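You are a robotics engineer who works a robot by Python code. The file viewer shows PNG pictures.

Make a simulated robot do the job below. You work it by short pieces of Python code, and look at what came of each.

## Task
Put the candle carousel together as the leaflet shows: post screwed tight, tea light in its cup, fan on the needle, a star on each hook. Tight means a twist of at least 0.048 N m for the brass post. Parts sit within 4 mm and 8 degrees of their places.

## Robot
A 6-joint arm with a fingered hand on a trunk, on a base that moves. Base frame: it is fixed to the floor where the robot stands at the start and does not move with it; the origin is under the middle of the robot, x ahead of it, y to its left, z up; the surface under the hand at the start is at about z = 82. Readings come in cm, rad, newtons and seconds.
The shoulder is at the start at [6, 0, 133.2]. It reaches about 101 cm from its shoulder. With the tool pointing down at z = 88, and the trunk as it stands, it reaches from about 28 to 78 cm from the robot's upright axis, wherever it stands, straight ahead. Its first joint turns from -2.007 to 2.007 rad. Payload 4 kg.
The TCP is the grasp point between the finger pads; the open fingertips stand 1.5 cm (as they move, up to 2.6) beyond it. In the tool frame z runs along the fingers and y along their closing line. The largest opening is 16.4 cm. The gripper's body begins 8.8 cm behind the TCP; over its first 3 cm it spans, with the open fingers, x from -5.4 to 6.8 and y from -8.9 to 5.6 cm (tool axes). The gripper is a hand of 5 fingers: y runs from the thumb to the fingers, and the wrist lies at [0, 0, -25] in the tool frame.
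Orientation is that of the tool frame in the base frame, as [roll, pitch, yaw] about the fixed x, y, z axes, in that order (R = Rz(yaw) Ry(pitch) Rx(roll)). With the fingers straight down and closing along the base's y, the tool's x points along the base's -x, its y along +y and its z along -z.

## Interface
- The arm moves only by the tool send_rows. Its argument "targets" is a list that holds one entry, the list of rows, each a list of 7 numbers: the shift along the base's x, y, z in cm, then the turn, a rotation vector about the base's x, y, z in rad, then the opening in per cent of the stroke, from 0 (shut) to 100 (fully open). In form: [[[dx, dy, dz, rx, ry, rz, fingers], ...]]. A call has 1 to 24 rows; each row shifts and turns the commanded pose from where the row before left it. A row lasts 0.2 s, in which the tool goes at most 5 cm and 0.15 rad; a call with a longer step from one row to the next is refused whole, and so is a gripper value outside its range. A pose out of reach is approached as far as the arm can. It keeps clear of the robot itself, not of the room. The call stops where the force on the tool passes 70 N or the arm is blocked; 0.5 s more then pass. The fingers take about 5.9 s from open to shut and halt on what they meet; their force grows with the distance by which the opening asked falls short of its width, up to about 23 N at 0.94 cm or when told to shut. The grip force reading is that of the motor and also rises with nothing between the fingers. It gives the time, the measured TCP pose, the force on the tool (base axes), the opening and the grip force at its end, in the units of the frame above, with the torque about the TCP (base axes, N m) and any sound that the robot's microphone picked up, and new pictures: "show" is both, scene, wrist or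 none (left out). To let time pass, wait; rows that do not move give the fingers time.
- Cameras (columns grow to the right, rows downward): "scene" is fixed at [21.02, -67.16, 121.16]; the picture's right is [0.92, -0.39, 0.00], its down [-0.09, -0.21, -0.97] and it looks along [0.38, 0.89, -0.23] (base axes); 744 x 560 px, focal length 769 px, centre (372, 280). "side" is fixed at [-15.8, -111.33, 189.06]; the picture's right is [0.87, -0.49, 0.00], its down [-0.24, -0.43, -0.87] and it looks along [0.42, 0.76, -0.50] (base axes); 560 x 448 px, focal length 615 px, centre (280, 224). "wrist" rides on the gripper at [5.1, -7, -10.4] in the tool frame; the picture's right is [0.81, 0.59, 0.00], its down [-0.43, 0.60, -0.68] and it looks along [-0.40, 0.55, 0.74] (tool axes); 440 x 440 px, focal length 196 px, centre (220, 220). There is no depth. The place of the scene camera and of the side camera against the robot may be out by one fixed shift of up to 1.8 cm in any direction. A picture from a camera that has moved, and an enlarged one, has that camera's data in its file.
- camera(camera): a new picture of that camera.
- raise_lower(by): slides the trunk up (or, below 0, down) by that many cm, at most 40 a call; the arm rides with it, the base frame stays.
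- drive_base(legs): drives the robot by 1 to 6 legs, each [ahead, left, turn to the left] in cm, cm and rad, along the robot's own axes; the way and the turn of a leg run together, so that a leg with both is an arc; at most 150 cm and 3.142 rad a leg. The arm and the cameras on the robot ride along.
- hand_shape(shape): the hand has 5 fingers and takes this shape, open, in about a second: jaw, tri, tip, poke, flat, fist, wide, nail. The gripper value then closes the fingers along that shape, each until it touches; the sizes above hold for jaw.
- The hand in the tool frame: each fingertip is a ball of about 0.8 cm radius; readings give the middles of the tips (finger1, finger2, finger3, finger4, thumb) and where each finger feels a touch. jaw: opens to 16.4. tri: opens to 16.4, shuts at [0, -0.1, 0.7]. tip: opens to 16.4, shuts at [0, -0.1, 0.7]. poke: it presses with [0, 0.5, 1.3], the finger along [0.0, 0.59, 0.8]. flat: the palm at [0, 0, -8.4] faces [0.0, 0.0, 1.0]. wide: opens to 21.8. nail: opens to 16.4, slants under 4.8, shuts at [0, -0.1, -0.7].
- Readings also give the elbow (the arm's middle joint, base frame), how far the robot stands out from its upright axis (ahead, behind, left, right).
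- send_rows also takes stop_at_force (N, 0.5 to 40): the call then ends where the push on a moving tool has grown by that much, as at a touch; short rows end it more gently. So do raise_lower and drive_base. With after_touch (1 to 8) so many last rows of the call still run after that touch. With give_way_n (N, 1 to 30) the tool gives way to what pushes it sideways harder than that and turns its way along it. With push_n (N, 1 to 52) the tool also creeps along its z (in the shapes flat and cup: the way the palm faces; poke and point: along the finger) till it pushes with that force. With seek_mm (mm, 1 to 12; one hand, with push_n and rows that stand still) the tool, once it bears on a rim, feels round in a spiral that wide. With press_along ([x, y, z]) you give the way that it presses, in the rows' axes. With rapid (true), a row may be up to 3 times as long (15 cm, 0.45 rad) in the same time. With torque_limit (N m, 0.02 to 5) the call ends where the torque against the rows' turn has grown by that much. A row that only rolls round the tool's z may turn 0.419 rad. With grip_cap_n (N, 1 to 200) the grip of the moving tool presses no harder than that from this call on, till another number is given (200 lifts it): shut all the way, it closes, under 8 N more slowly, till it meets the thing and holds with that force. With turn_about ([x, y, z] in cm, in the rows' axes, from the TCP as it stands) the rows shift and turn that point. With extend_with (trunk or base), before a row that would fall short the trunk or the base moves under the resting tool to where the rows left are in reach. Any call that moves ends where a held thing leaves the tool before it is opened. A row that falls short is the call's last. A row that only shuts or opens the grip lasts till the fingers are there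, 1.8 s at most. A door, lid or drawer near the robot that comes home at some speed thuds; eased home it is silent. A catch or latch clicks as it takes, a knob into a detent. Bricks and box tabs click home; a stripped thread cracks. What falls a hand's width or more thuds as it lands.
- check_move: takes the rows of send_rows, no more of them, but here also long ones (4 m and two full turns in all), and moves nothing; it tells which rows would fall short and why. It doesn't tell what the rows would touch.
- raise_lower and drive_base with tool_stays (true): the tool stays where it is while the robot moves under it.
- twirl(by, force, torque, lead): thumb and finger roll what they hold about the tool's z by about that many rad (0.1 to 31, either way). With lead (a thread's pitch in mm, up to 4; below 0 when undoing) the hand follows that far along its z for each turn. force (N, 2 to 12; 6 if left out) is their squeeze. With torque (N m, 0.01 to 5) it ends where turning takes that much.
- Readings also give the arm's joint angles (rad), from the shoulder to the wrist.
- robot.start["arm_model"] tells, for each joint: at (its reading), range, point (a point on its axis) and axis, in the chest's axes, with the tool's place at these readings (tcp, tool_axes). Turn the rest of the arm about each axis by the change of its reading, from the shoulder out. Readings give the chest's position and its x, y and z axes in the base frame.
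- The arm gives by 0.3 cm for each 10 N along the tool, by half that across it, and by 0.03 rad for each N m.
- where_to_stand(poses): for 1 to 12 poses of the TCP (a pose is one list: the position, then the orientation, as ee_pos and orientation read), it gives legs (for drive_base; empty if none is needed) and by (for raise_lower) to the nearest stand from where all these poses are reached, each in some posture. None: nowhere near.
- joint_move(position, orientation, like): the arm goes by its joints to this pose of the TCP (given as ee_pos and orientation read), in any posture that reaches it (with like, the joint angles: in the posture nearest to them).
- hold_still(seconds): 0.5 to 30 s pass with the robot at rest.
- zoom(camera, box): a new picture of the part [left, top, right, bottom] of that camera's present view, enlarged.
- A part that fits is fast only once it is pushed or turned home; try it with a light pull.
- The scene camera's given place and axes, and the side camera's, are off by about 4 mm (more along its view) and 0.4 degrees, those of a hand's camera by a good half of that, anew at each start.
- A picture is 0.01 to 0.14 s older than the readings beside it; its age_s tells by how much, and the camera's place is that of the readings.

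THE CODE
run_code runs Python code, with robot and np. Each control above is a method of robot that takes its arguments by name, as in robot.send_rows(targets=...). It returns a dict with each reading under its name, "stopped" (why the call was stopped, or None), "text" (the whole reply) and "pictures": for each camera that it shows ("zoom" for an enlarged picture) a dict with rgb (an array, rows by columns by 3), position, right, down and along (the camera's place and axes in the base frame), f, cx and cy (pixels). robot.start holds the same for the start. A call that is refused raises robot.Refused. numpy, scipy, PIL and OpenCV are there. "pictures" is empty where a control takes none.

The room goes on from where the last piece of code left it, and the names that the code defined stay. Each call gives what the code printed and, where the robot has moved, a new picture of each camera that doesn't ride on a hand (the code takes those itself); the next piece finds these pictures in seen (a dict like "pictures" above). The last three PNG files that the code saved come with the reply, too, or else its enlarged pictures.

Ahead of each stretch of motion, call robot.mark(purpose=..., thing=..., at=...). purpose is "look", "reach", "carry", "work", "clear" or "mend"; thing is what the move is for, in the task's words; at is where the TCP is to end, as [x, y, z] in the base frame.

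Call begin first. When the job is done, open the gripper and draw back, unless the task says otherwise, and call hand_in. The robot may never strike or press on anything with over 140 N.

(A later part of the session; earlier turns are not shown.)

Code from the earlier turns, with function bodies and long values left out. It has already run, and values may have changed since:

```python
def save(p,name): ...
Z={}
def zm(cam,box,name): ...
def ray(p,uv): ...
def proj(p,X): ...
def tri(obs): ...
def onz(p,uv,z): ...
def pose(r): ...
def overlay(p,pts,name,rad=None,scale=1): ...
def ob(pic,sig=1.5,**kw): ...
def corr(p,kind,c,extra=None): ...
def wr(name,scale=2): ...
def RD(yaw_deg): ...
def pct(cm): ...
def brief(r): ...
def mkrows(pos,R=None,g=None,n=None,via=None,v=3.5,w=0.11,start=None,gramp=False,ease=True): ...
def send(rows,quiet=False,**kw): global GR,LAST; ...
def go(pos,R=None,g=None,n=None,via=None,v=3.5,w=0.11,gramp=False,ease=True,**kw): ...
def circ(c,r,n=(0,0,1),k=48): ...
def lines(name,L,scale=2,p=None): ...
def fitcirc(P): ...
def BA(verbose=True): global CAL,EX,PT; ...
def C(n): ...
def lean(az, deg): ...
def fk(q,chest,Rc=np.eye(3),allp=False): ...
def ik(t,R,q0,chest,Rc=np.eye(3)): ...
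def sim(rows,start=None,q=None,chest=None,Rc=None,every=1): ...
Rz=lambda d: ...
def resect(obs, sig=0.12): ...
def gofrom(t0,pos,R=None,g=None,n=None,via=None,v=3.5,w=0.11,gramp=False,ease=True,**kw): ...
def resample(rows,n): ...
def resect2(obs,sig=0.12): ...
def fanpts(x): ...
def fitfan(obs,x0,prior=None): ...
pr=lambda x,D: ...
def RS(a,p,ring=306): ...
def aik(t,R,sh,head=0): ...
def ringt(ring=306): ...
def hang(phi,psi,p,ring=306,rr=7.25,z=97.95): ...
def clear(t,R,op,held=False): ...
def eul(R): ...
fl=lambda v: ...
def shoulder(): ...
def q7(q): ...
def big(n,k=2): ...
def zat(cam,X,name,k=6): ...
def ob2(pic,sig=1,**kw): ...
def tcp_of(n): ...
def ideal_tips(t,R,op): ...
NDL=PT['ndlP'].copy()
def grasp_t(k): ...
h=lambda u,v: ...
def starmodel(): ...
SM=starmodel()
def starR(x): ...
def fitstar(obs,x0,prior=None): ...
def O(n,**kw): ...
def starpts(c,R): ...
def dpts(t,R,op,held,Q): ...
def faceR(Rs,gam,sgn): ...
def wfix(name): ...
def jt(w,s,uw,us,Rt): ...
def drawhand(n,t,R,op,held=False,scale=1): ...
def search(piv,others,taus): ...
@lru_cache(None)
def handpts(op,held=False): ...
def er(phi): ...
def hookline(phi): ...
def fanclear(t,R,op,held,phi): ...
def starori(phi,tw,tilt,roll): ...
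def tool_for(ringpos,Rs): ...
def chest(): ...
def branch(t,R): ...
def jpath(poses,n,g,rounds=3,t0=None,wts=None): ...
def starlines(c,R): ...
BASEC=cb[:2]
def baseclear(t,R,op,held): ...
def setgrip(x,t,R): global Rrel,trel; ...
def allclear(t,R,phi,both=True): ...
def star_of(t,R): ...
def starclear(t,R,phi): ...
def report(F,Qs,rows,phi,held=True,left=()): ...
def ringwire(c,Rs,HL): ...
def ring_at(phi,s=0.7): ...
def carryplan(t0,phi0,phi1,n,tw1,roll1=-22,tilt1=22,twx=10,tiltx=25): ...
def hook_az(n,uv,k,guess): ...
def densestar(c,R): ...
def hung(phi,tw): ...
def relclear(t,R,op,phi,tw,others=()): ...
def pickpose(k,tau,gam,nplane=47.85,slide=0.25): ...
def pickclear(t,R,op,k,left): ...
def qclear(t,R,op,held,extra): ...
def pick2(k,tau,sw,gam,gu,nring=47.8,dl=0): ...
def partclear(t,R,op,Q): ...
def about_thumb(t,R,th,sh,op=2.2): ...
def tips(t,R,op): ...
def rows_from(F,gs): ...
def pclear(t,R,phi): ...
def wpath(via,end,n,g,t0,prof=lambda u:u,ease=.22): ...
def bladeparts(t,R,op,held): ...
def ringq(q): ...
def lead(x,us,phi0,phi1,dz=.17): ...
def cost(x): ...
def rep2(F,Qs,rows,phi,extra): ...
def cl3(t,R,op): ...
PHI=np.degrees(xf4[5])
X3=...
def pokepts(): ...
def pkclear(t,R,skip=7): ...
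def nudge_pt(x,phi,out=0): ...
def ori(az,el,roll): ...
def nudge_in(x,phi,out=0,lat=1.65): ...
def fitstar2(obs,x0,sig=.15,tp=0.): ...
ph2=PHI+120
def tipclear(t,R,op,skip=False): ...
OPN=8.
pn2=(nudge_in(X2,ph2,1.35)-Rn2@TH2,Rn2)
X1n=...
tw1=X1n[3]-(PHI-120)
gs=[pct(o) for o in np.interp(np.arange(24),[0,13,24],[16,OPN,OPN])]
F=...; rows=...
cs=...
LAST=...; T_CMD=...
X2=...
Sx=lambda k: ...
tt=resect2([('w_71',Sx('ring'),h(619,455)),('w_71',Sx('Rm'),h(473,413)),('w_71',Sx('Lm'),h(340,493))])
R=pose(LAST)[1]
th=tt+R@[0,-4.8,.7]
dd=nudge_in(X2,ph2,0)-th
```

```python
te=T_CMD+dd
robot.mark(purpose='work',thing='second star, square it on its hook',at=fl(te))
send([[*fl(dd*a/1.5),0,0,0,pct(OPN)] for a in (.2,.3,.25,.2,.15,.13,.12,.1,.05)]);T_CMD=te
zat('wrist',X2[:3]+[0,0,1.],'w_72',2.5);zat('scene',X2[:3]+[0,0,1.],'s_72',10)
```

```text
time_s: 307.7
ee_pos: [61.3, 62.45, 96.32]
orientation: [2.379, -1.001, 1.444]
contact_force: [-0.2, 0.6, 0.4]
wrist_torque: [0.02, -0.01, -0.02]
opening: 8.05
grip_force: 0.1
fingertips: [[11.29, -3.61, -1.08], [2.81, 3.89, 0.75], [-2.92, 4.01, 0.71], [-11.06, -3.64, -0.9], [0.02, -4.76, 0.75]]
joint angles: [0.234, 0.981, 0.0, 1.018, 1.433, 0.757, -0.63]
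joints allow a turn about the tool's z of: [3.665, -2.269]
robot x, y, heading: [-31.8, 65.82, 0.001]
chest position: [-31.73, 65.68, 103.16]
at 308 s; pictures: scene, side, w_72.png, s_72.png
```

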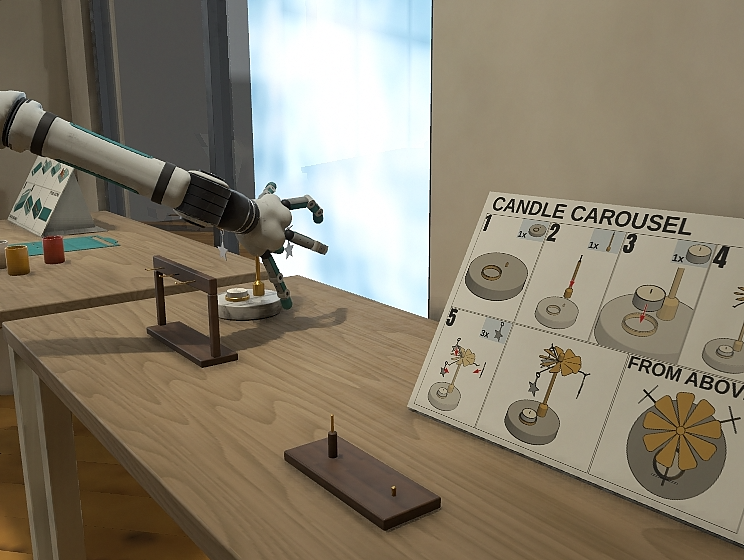

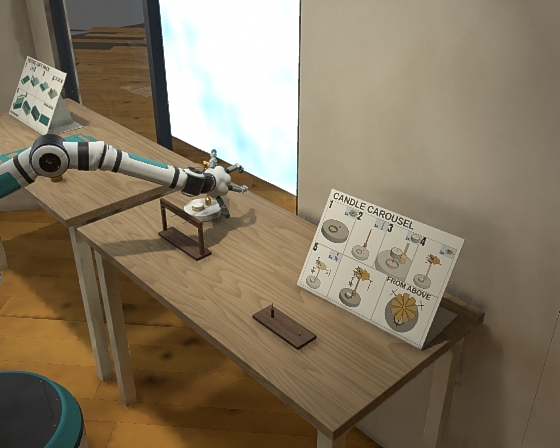

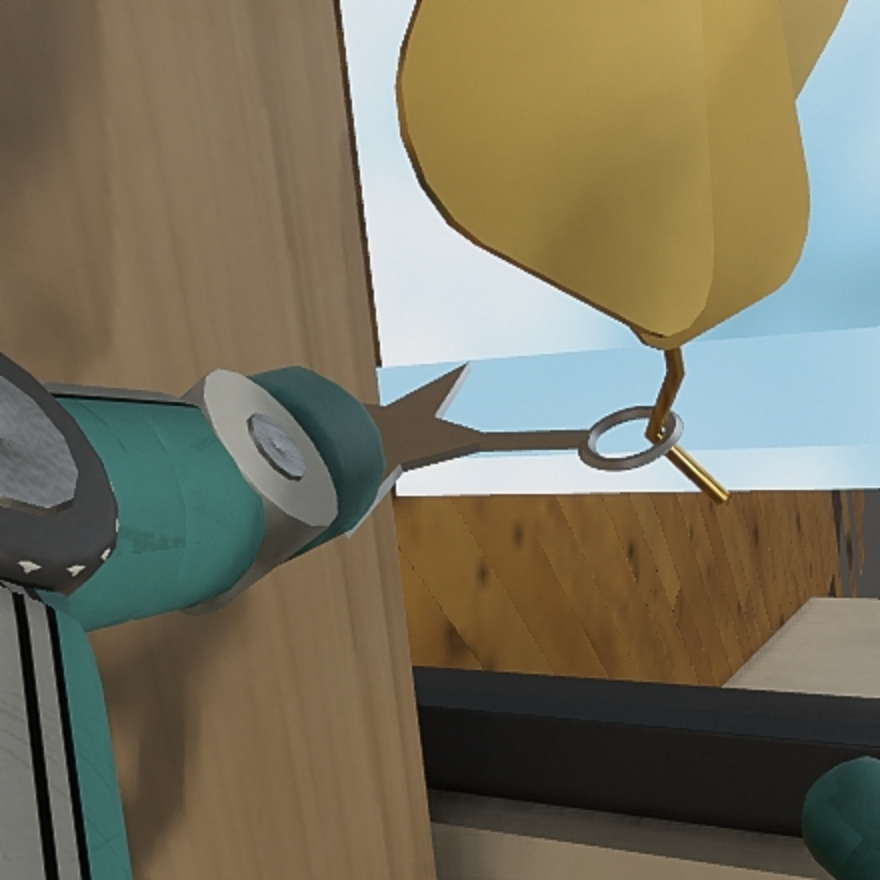

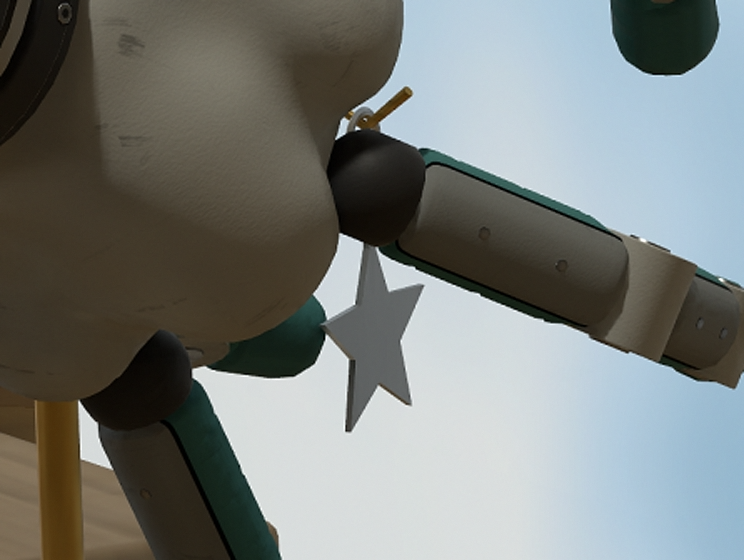

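```python
X2n=fitstar2(O('s_72',Lm=(324,326),R=(424,285),BLm=(348,432),BR=(412,406),nB=(379,383))+O('w_72',ring=(631,438),Rm=(468,366),Lm=(349,532),nULm=(400,466),nURm=(437,418)),X2+[0,0,0,20,0,0])
print('twist2',(X2n[3]-ph2)%360-180)
SD=[densestar(x[:3],starR(x)) for x in (X1n,X2n,X3)];ALLS=np.vstack(SD)
R=pose(LAST)[1];tend=np.array([52,47,116.])
rows=mkrows(tend,R,100.,16,[T_CMD-.35*er(ph2)+2.6*er(ph2-90),T_CMD+4.5*er(ph2)+5.5*er(ph2-90)+[0,0,1.5]],start=(T_CMD,R))
gs=[pct(o) for o in np.interp(np.arange(16),[0,6,15],[OPN,OPN,14])];p=T_CMD.copy()
for w,g in zip(rows,gs):
    w[6]=g;p=p+w[:3];print(np.round(p,1),np.round(tipclear(p,R,round(g*.164,1)),1),np.round(branch(p,R)[3:],2))
```

```text
[ 60.697  66.61   93.874 493.469  -0.157  -1.41   -0.006  -0.015  -0.05 ] sd [0.27  0.301 0.243] max 0.065
twist2 1.0611619450587568
[61.3 62.4 96.6] [-0.1  2.3  3.7  2.8  5.9  3.3] [ 1.01  1.43  0.75 -0.62]
[60.5 61.8 96.6] [0.5 2.7 3.7 3.4 5.9 3.3] [ 1.05  1.44  0.76 -0.65]
[59.8 60.4 96.8] [1.6 3.3 4.3 4.3 5.9 3.5] [ 1.07  1.44  0.78 -0.66]
[60.  58.2 97.3] [3.2 4.7 6.1 5.3 6.3 4.1] [ 1.02  1.4   0.81 -0.62]
[59.8 56.4 98.6] [5.2 5.8 8.3 6.5 6.9 5.4] [ 0.99  1.37  0.84 -0.58]
[ 59.2  55.  100.4] [ 7.3  6.9 10.4  7.8  7.3  7.1] [ 0.98  1.34  0.87 -0.56]
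[ 58.4  53.9 102.2] [ 9.2  8.1 12.5  9.3  8.2  8.9] [ 0.99  1.32  0.89 -0.53]
[ 57.6  52.8 104.1] [10.9  9.2 13.7 10.9  9.3 10.8] [ 1.    1.3   0.91 -0.51]
[ 56.7  51.8 106. ] [12.7 10.5 14.7 12.7  9.1 12.7] [ 1.01  1.28  0.94 -0.49]
[ 55.9  50.9 107.9] [14.6 12.  16.  14.6  9.  14.6] [ 1.01  1.26  0.96 -0.47]
[ 55.   50.  109.8] [16.5 13.7 17.4 16.5  8.8 16.5] [ 1.01  1.24  0.98 -0.44]
[ 54.1  49.1 111.7] [18.5 15.5 19.  18.5  8.9 18.4] [ 1.01  1.23  1.01 -0.41]
[ 53.2  48.2 113.6] [20.2 17.3 20.7 20.   9.5 20.3] [ 1.    1.21  1.04 -0.39]
[ 52.5  47.5 114.9] [21.3 18.6 21.9 21.1 10.2 21.6] [ 0.99  1.2   1.06 -0.37]
[ 52.1  47.1 115.7] [22.  19.4 22.5 21.7 10.7 22.5] [ 0.99  1.19  1.07 -0.35]
[ 52.  47. 116.] [22.  19.5 22.7 21.7 10.9 22.7] [ 0.98  1.19  1.08 -0.35]
at 308 s; pictures: none, as the robot has not moved
```

```python
tend=np.array([45,47,119.]);t_a=T_CMD-.2*er(ph2)
rows=[[*fl(t_a-T_CMD),0,0,0,0]]+mkrows(tend,R,100.,19,[T_CMD-.45*er(ph2)+2.6*er(ph2-90),T_CMD+4.5*er(ph2)+5.5*er(ph2-90)+[0,0,2.]],start=(t_a,R))
gs=[min(100.,pct(o)) for o in np.interp(np.arange(20),[0,7,18],[OPN,OPN,16.4])];p=T_CMD.copy();cs=[]
for w,g in zip(rows,gs):
    w[6]=g;p=p+w[:3];cs.append(tipclear(p,R,round(g*.164,1)))
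cs=np.array(cs);print(np.round(cs.T,1))
if cs[:,1:].min()>2 and cs[:,0].min()>-.05:
    robot.mark(purpose='clear',thing='candle carousel',at=fl(tend))
    send(rows);T_CMD=tend
    zat('scene',NDL+[0,0,-2.5],'s_73',6.5);zat('side',NDL+[0,0,-2.5],'d_73',10);zat('scene',np.r_[BASEC,85.5],'s_73b',7)
```

```text
[[ 0.1  0.1  0.5  1.4  2.6  4.5  6.7  8.6 10.4 12.3 14.  15.2 16.6 18.1 19.8 21.6 23.1 24.2 24.8 25. ]
 [ 2.1  2.2  2.5  3.1  3.9  5.2  6.2  7.3  8.2  9.5 10.9 12.5 14.3 16.2 18.1 20.1 21.8 23.  23.7 23.9]
 [ 3.7  3.6  3.6  4.   5.5  7.6  9.6 11.6 12.8 13.8 15.  16.4 18.  19.7 21.5 23.4 25.  26.1 26.8 27.1]
 [ 2.7  2.8  3.3  4.1  4.8  6.   7.3  8.9 10.6 12.5 14.  15.  16.3 17.7 19.4 21.1 22.5 23.6 24.1 24.4]
 [ 6.   5.9  5.9  5.9  6.3  6.8  7.   7.5  8.4  7.9  7.3  6.7  6.4  6.8  7.8  9.3 10.7 11.7 12.3 12.5]
 [ 3.3  3.3  3.3  3.5  4.   5.1  6.7  8.5 10.2 11.9 13.7 15.4 17.2 18.9 20.6 22.4 23.9 24.9 25.5 25.7]]
time_s: 312.2
ee_pos: [44.84, 46.93, 118.8]
orientation: [2.379, -1.004, 1.445]
contact_force: [0.2, 0.9, 0.5]
wrist_torque: [0.02, 0.01, 0.02]
opening: 14.49
grip_force: 0.1
fingertips: [[11.29, -3.61, -1.08], [4.92, 6.7, 0.71], [-4.85, 6.82, 0.69], [-11.06, -3.64, -0.9], [-0.01, -8.27, 0.75]]
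joint angles: [0.552, 0.492, 0.0, 1.267, 1.216, 1.112, -0.435]
joints allow a turn about the tool's z of: [3.316, -2.443]
robot x, y, heading: [-31.8, 65.82, 0.001]
chest position: [-31.8, 65.69, 103.07]
at 312 s; pictures: scene, side, s_73.png, d_73.png, s_73b.png
```

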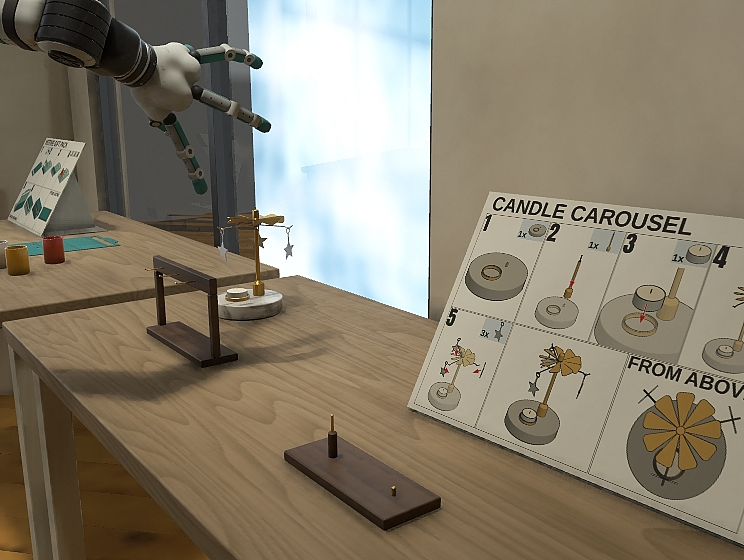

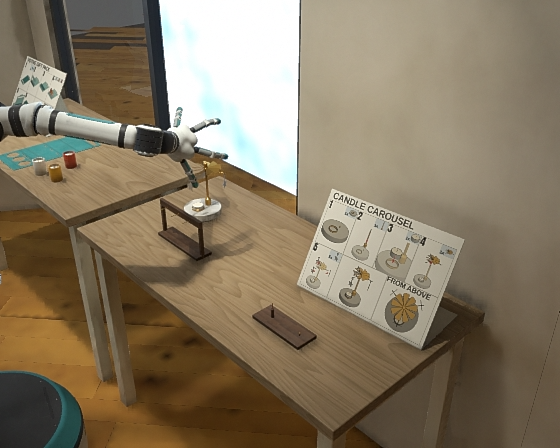

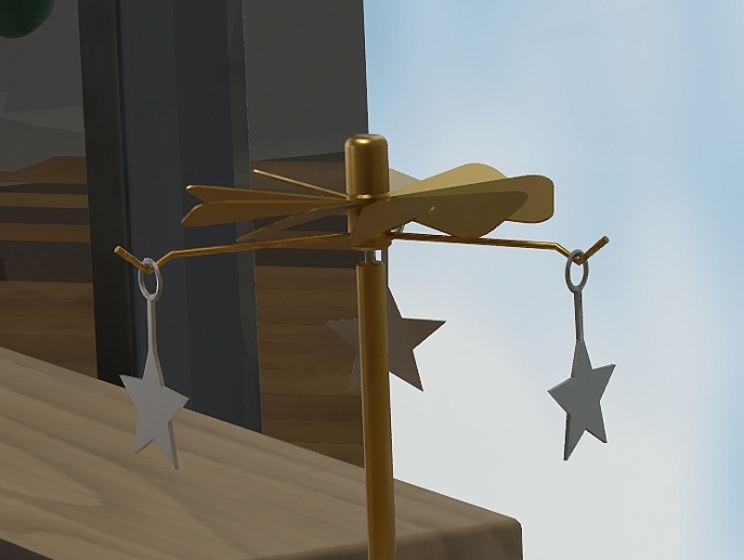

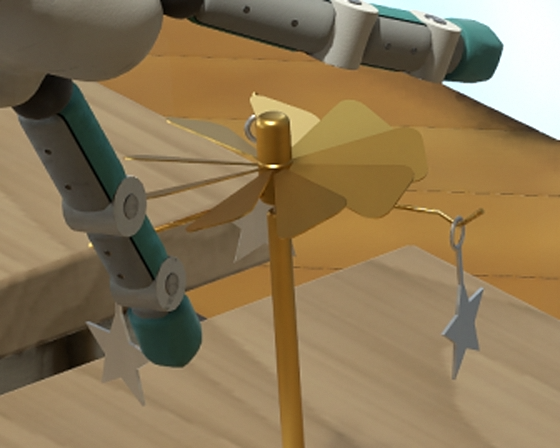

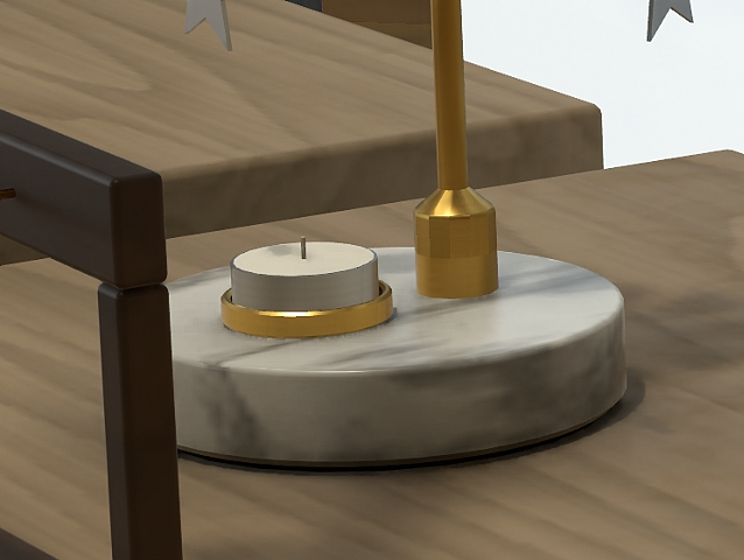

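```python
LAST=robot.hold_still(seconds=2.0);print(LAST['opening'])
zat('scene',NDL+[0,0,-2.5],'s_74',6.5)
print('change',np.percentile(np.abs(Z['s_74']['rgb'].astype(float)-Z['s_73']['rgb'])[120:480,100:650].mean(2),[50,99,99.9]))
Xa=fitstar(O('s_73',ring=(577,271),Lm=(548,391),R=(616,364),BLm=(565,461),BR=(607,443))+O('d_73',ring=(457,233),Lm=(444,334),Rm=(482,287),BLm=(454,378),BRm=(479,350)),X2n)
Xb=fitstar(O('s_73',ring=(150,279),L=(120,374),R=(185,399),BL=(134,452),BR=(174,470),nB=(153,439))+O('d_73',Lm=(87,321),BLm=(105,376),BRm=(142,404))+O('w_64',ring=(467,507),Rm=(297,400),Lm=(100,575),nULm=(188,502)),X3)
print('twists',round(X1n[3]-(PHI-120),1),round((Xa[3]-ph2)%360-180,1),round(Xb[3]-(PHI-180),1))
```

```text
16.36
change [0.667 2.667 3.333]
star [ 60.671  66.663  93.877 492.828   0.056  -2.117] max resid 0.046
star [49.384 70.22  93.938 16.573 -1.676  4.108] max resid 0.15
twists 5.0 0.4 4.2
at 314 s; pictures: scene, side, s_74.png
```

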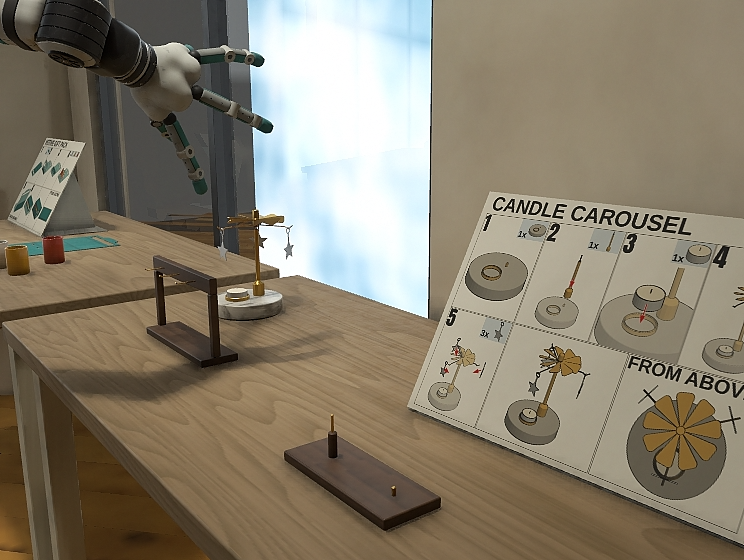

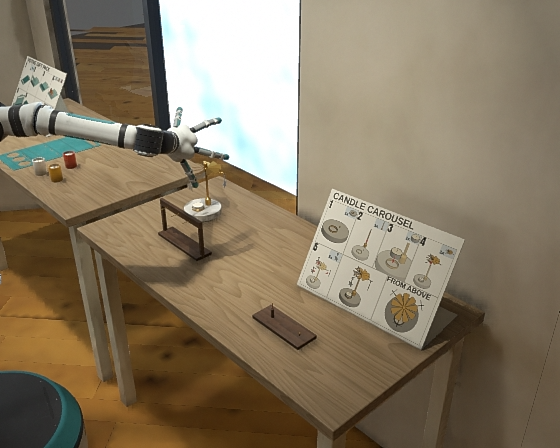

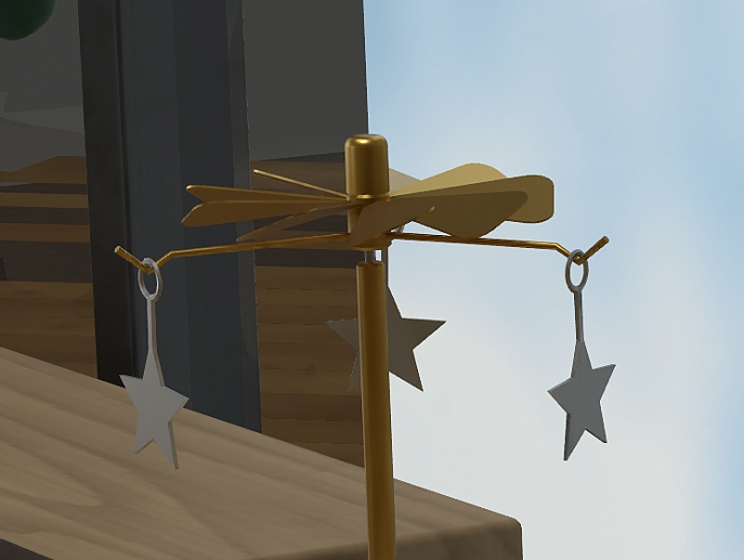

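Request:
hand_in()

```text
Handed in.
```

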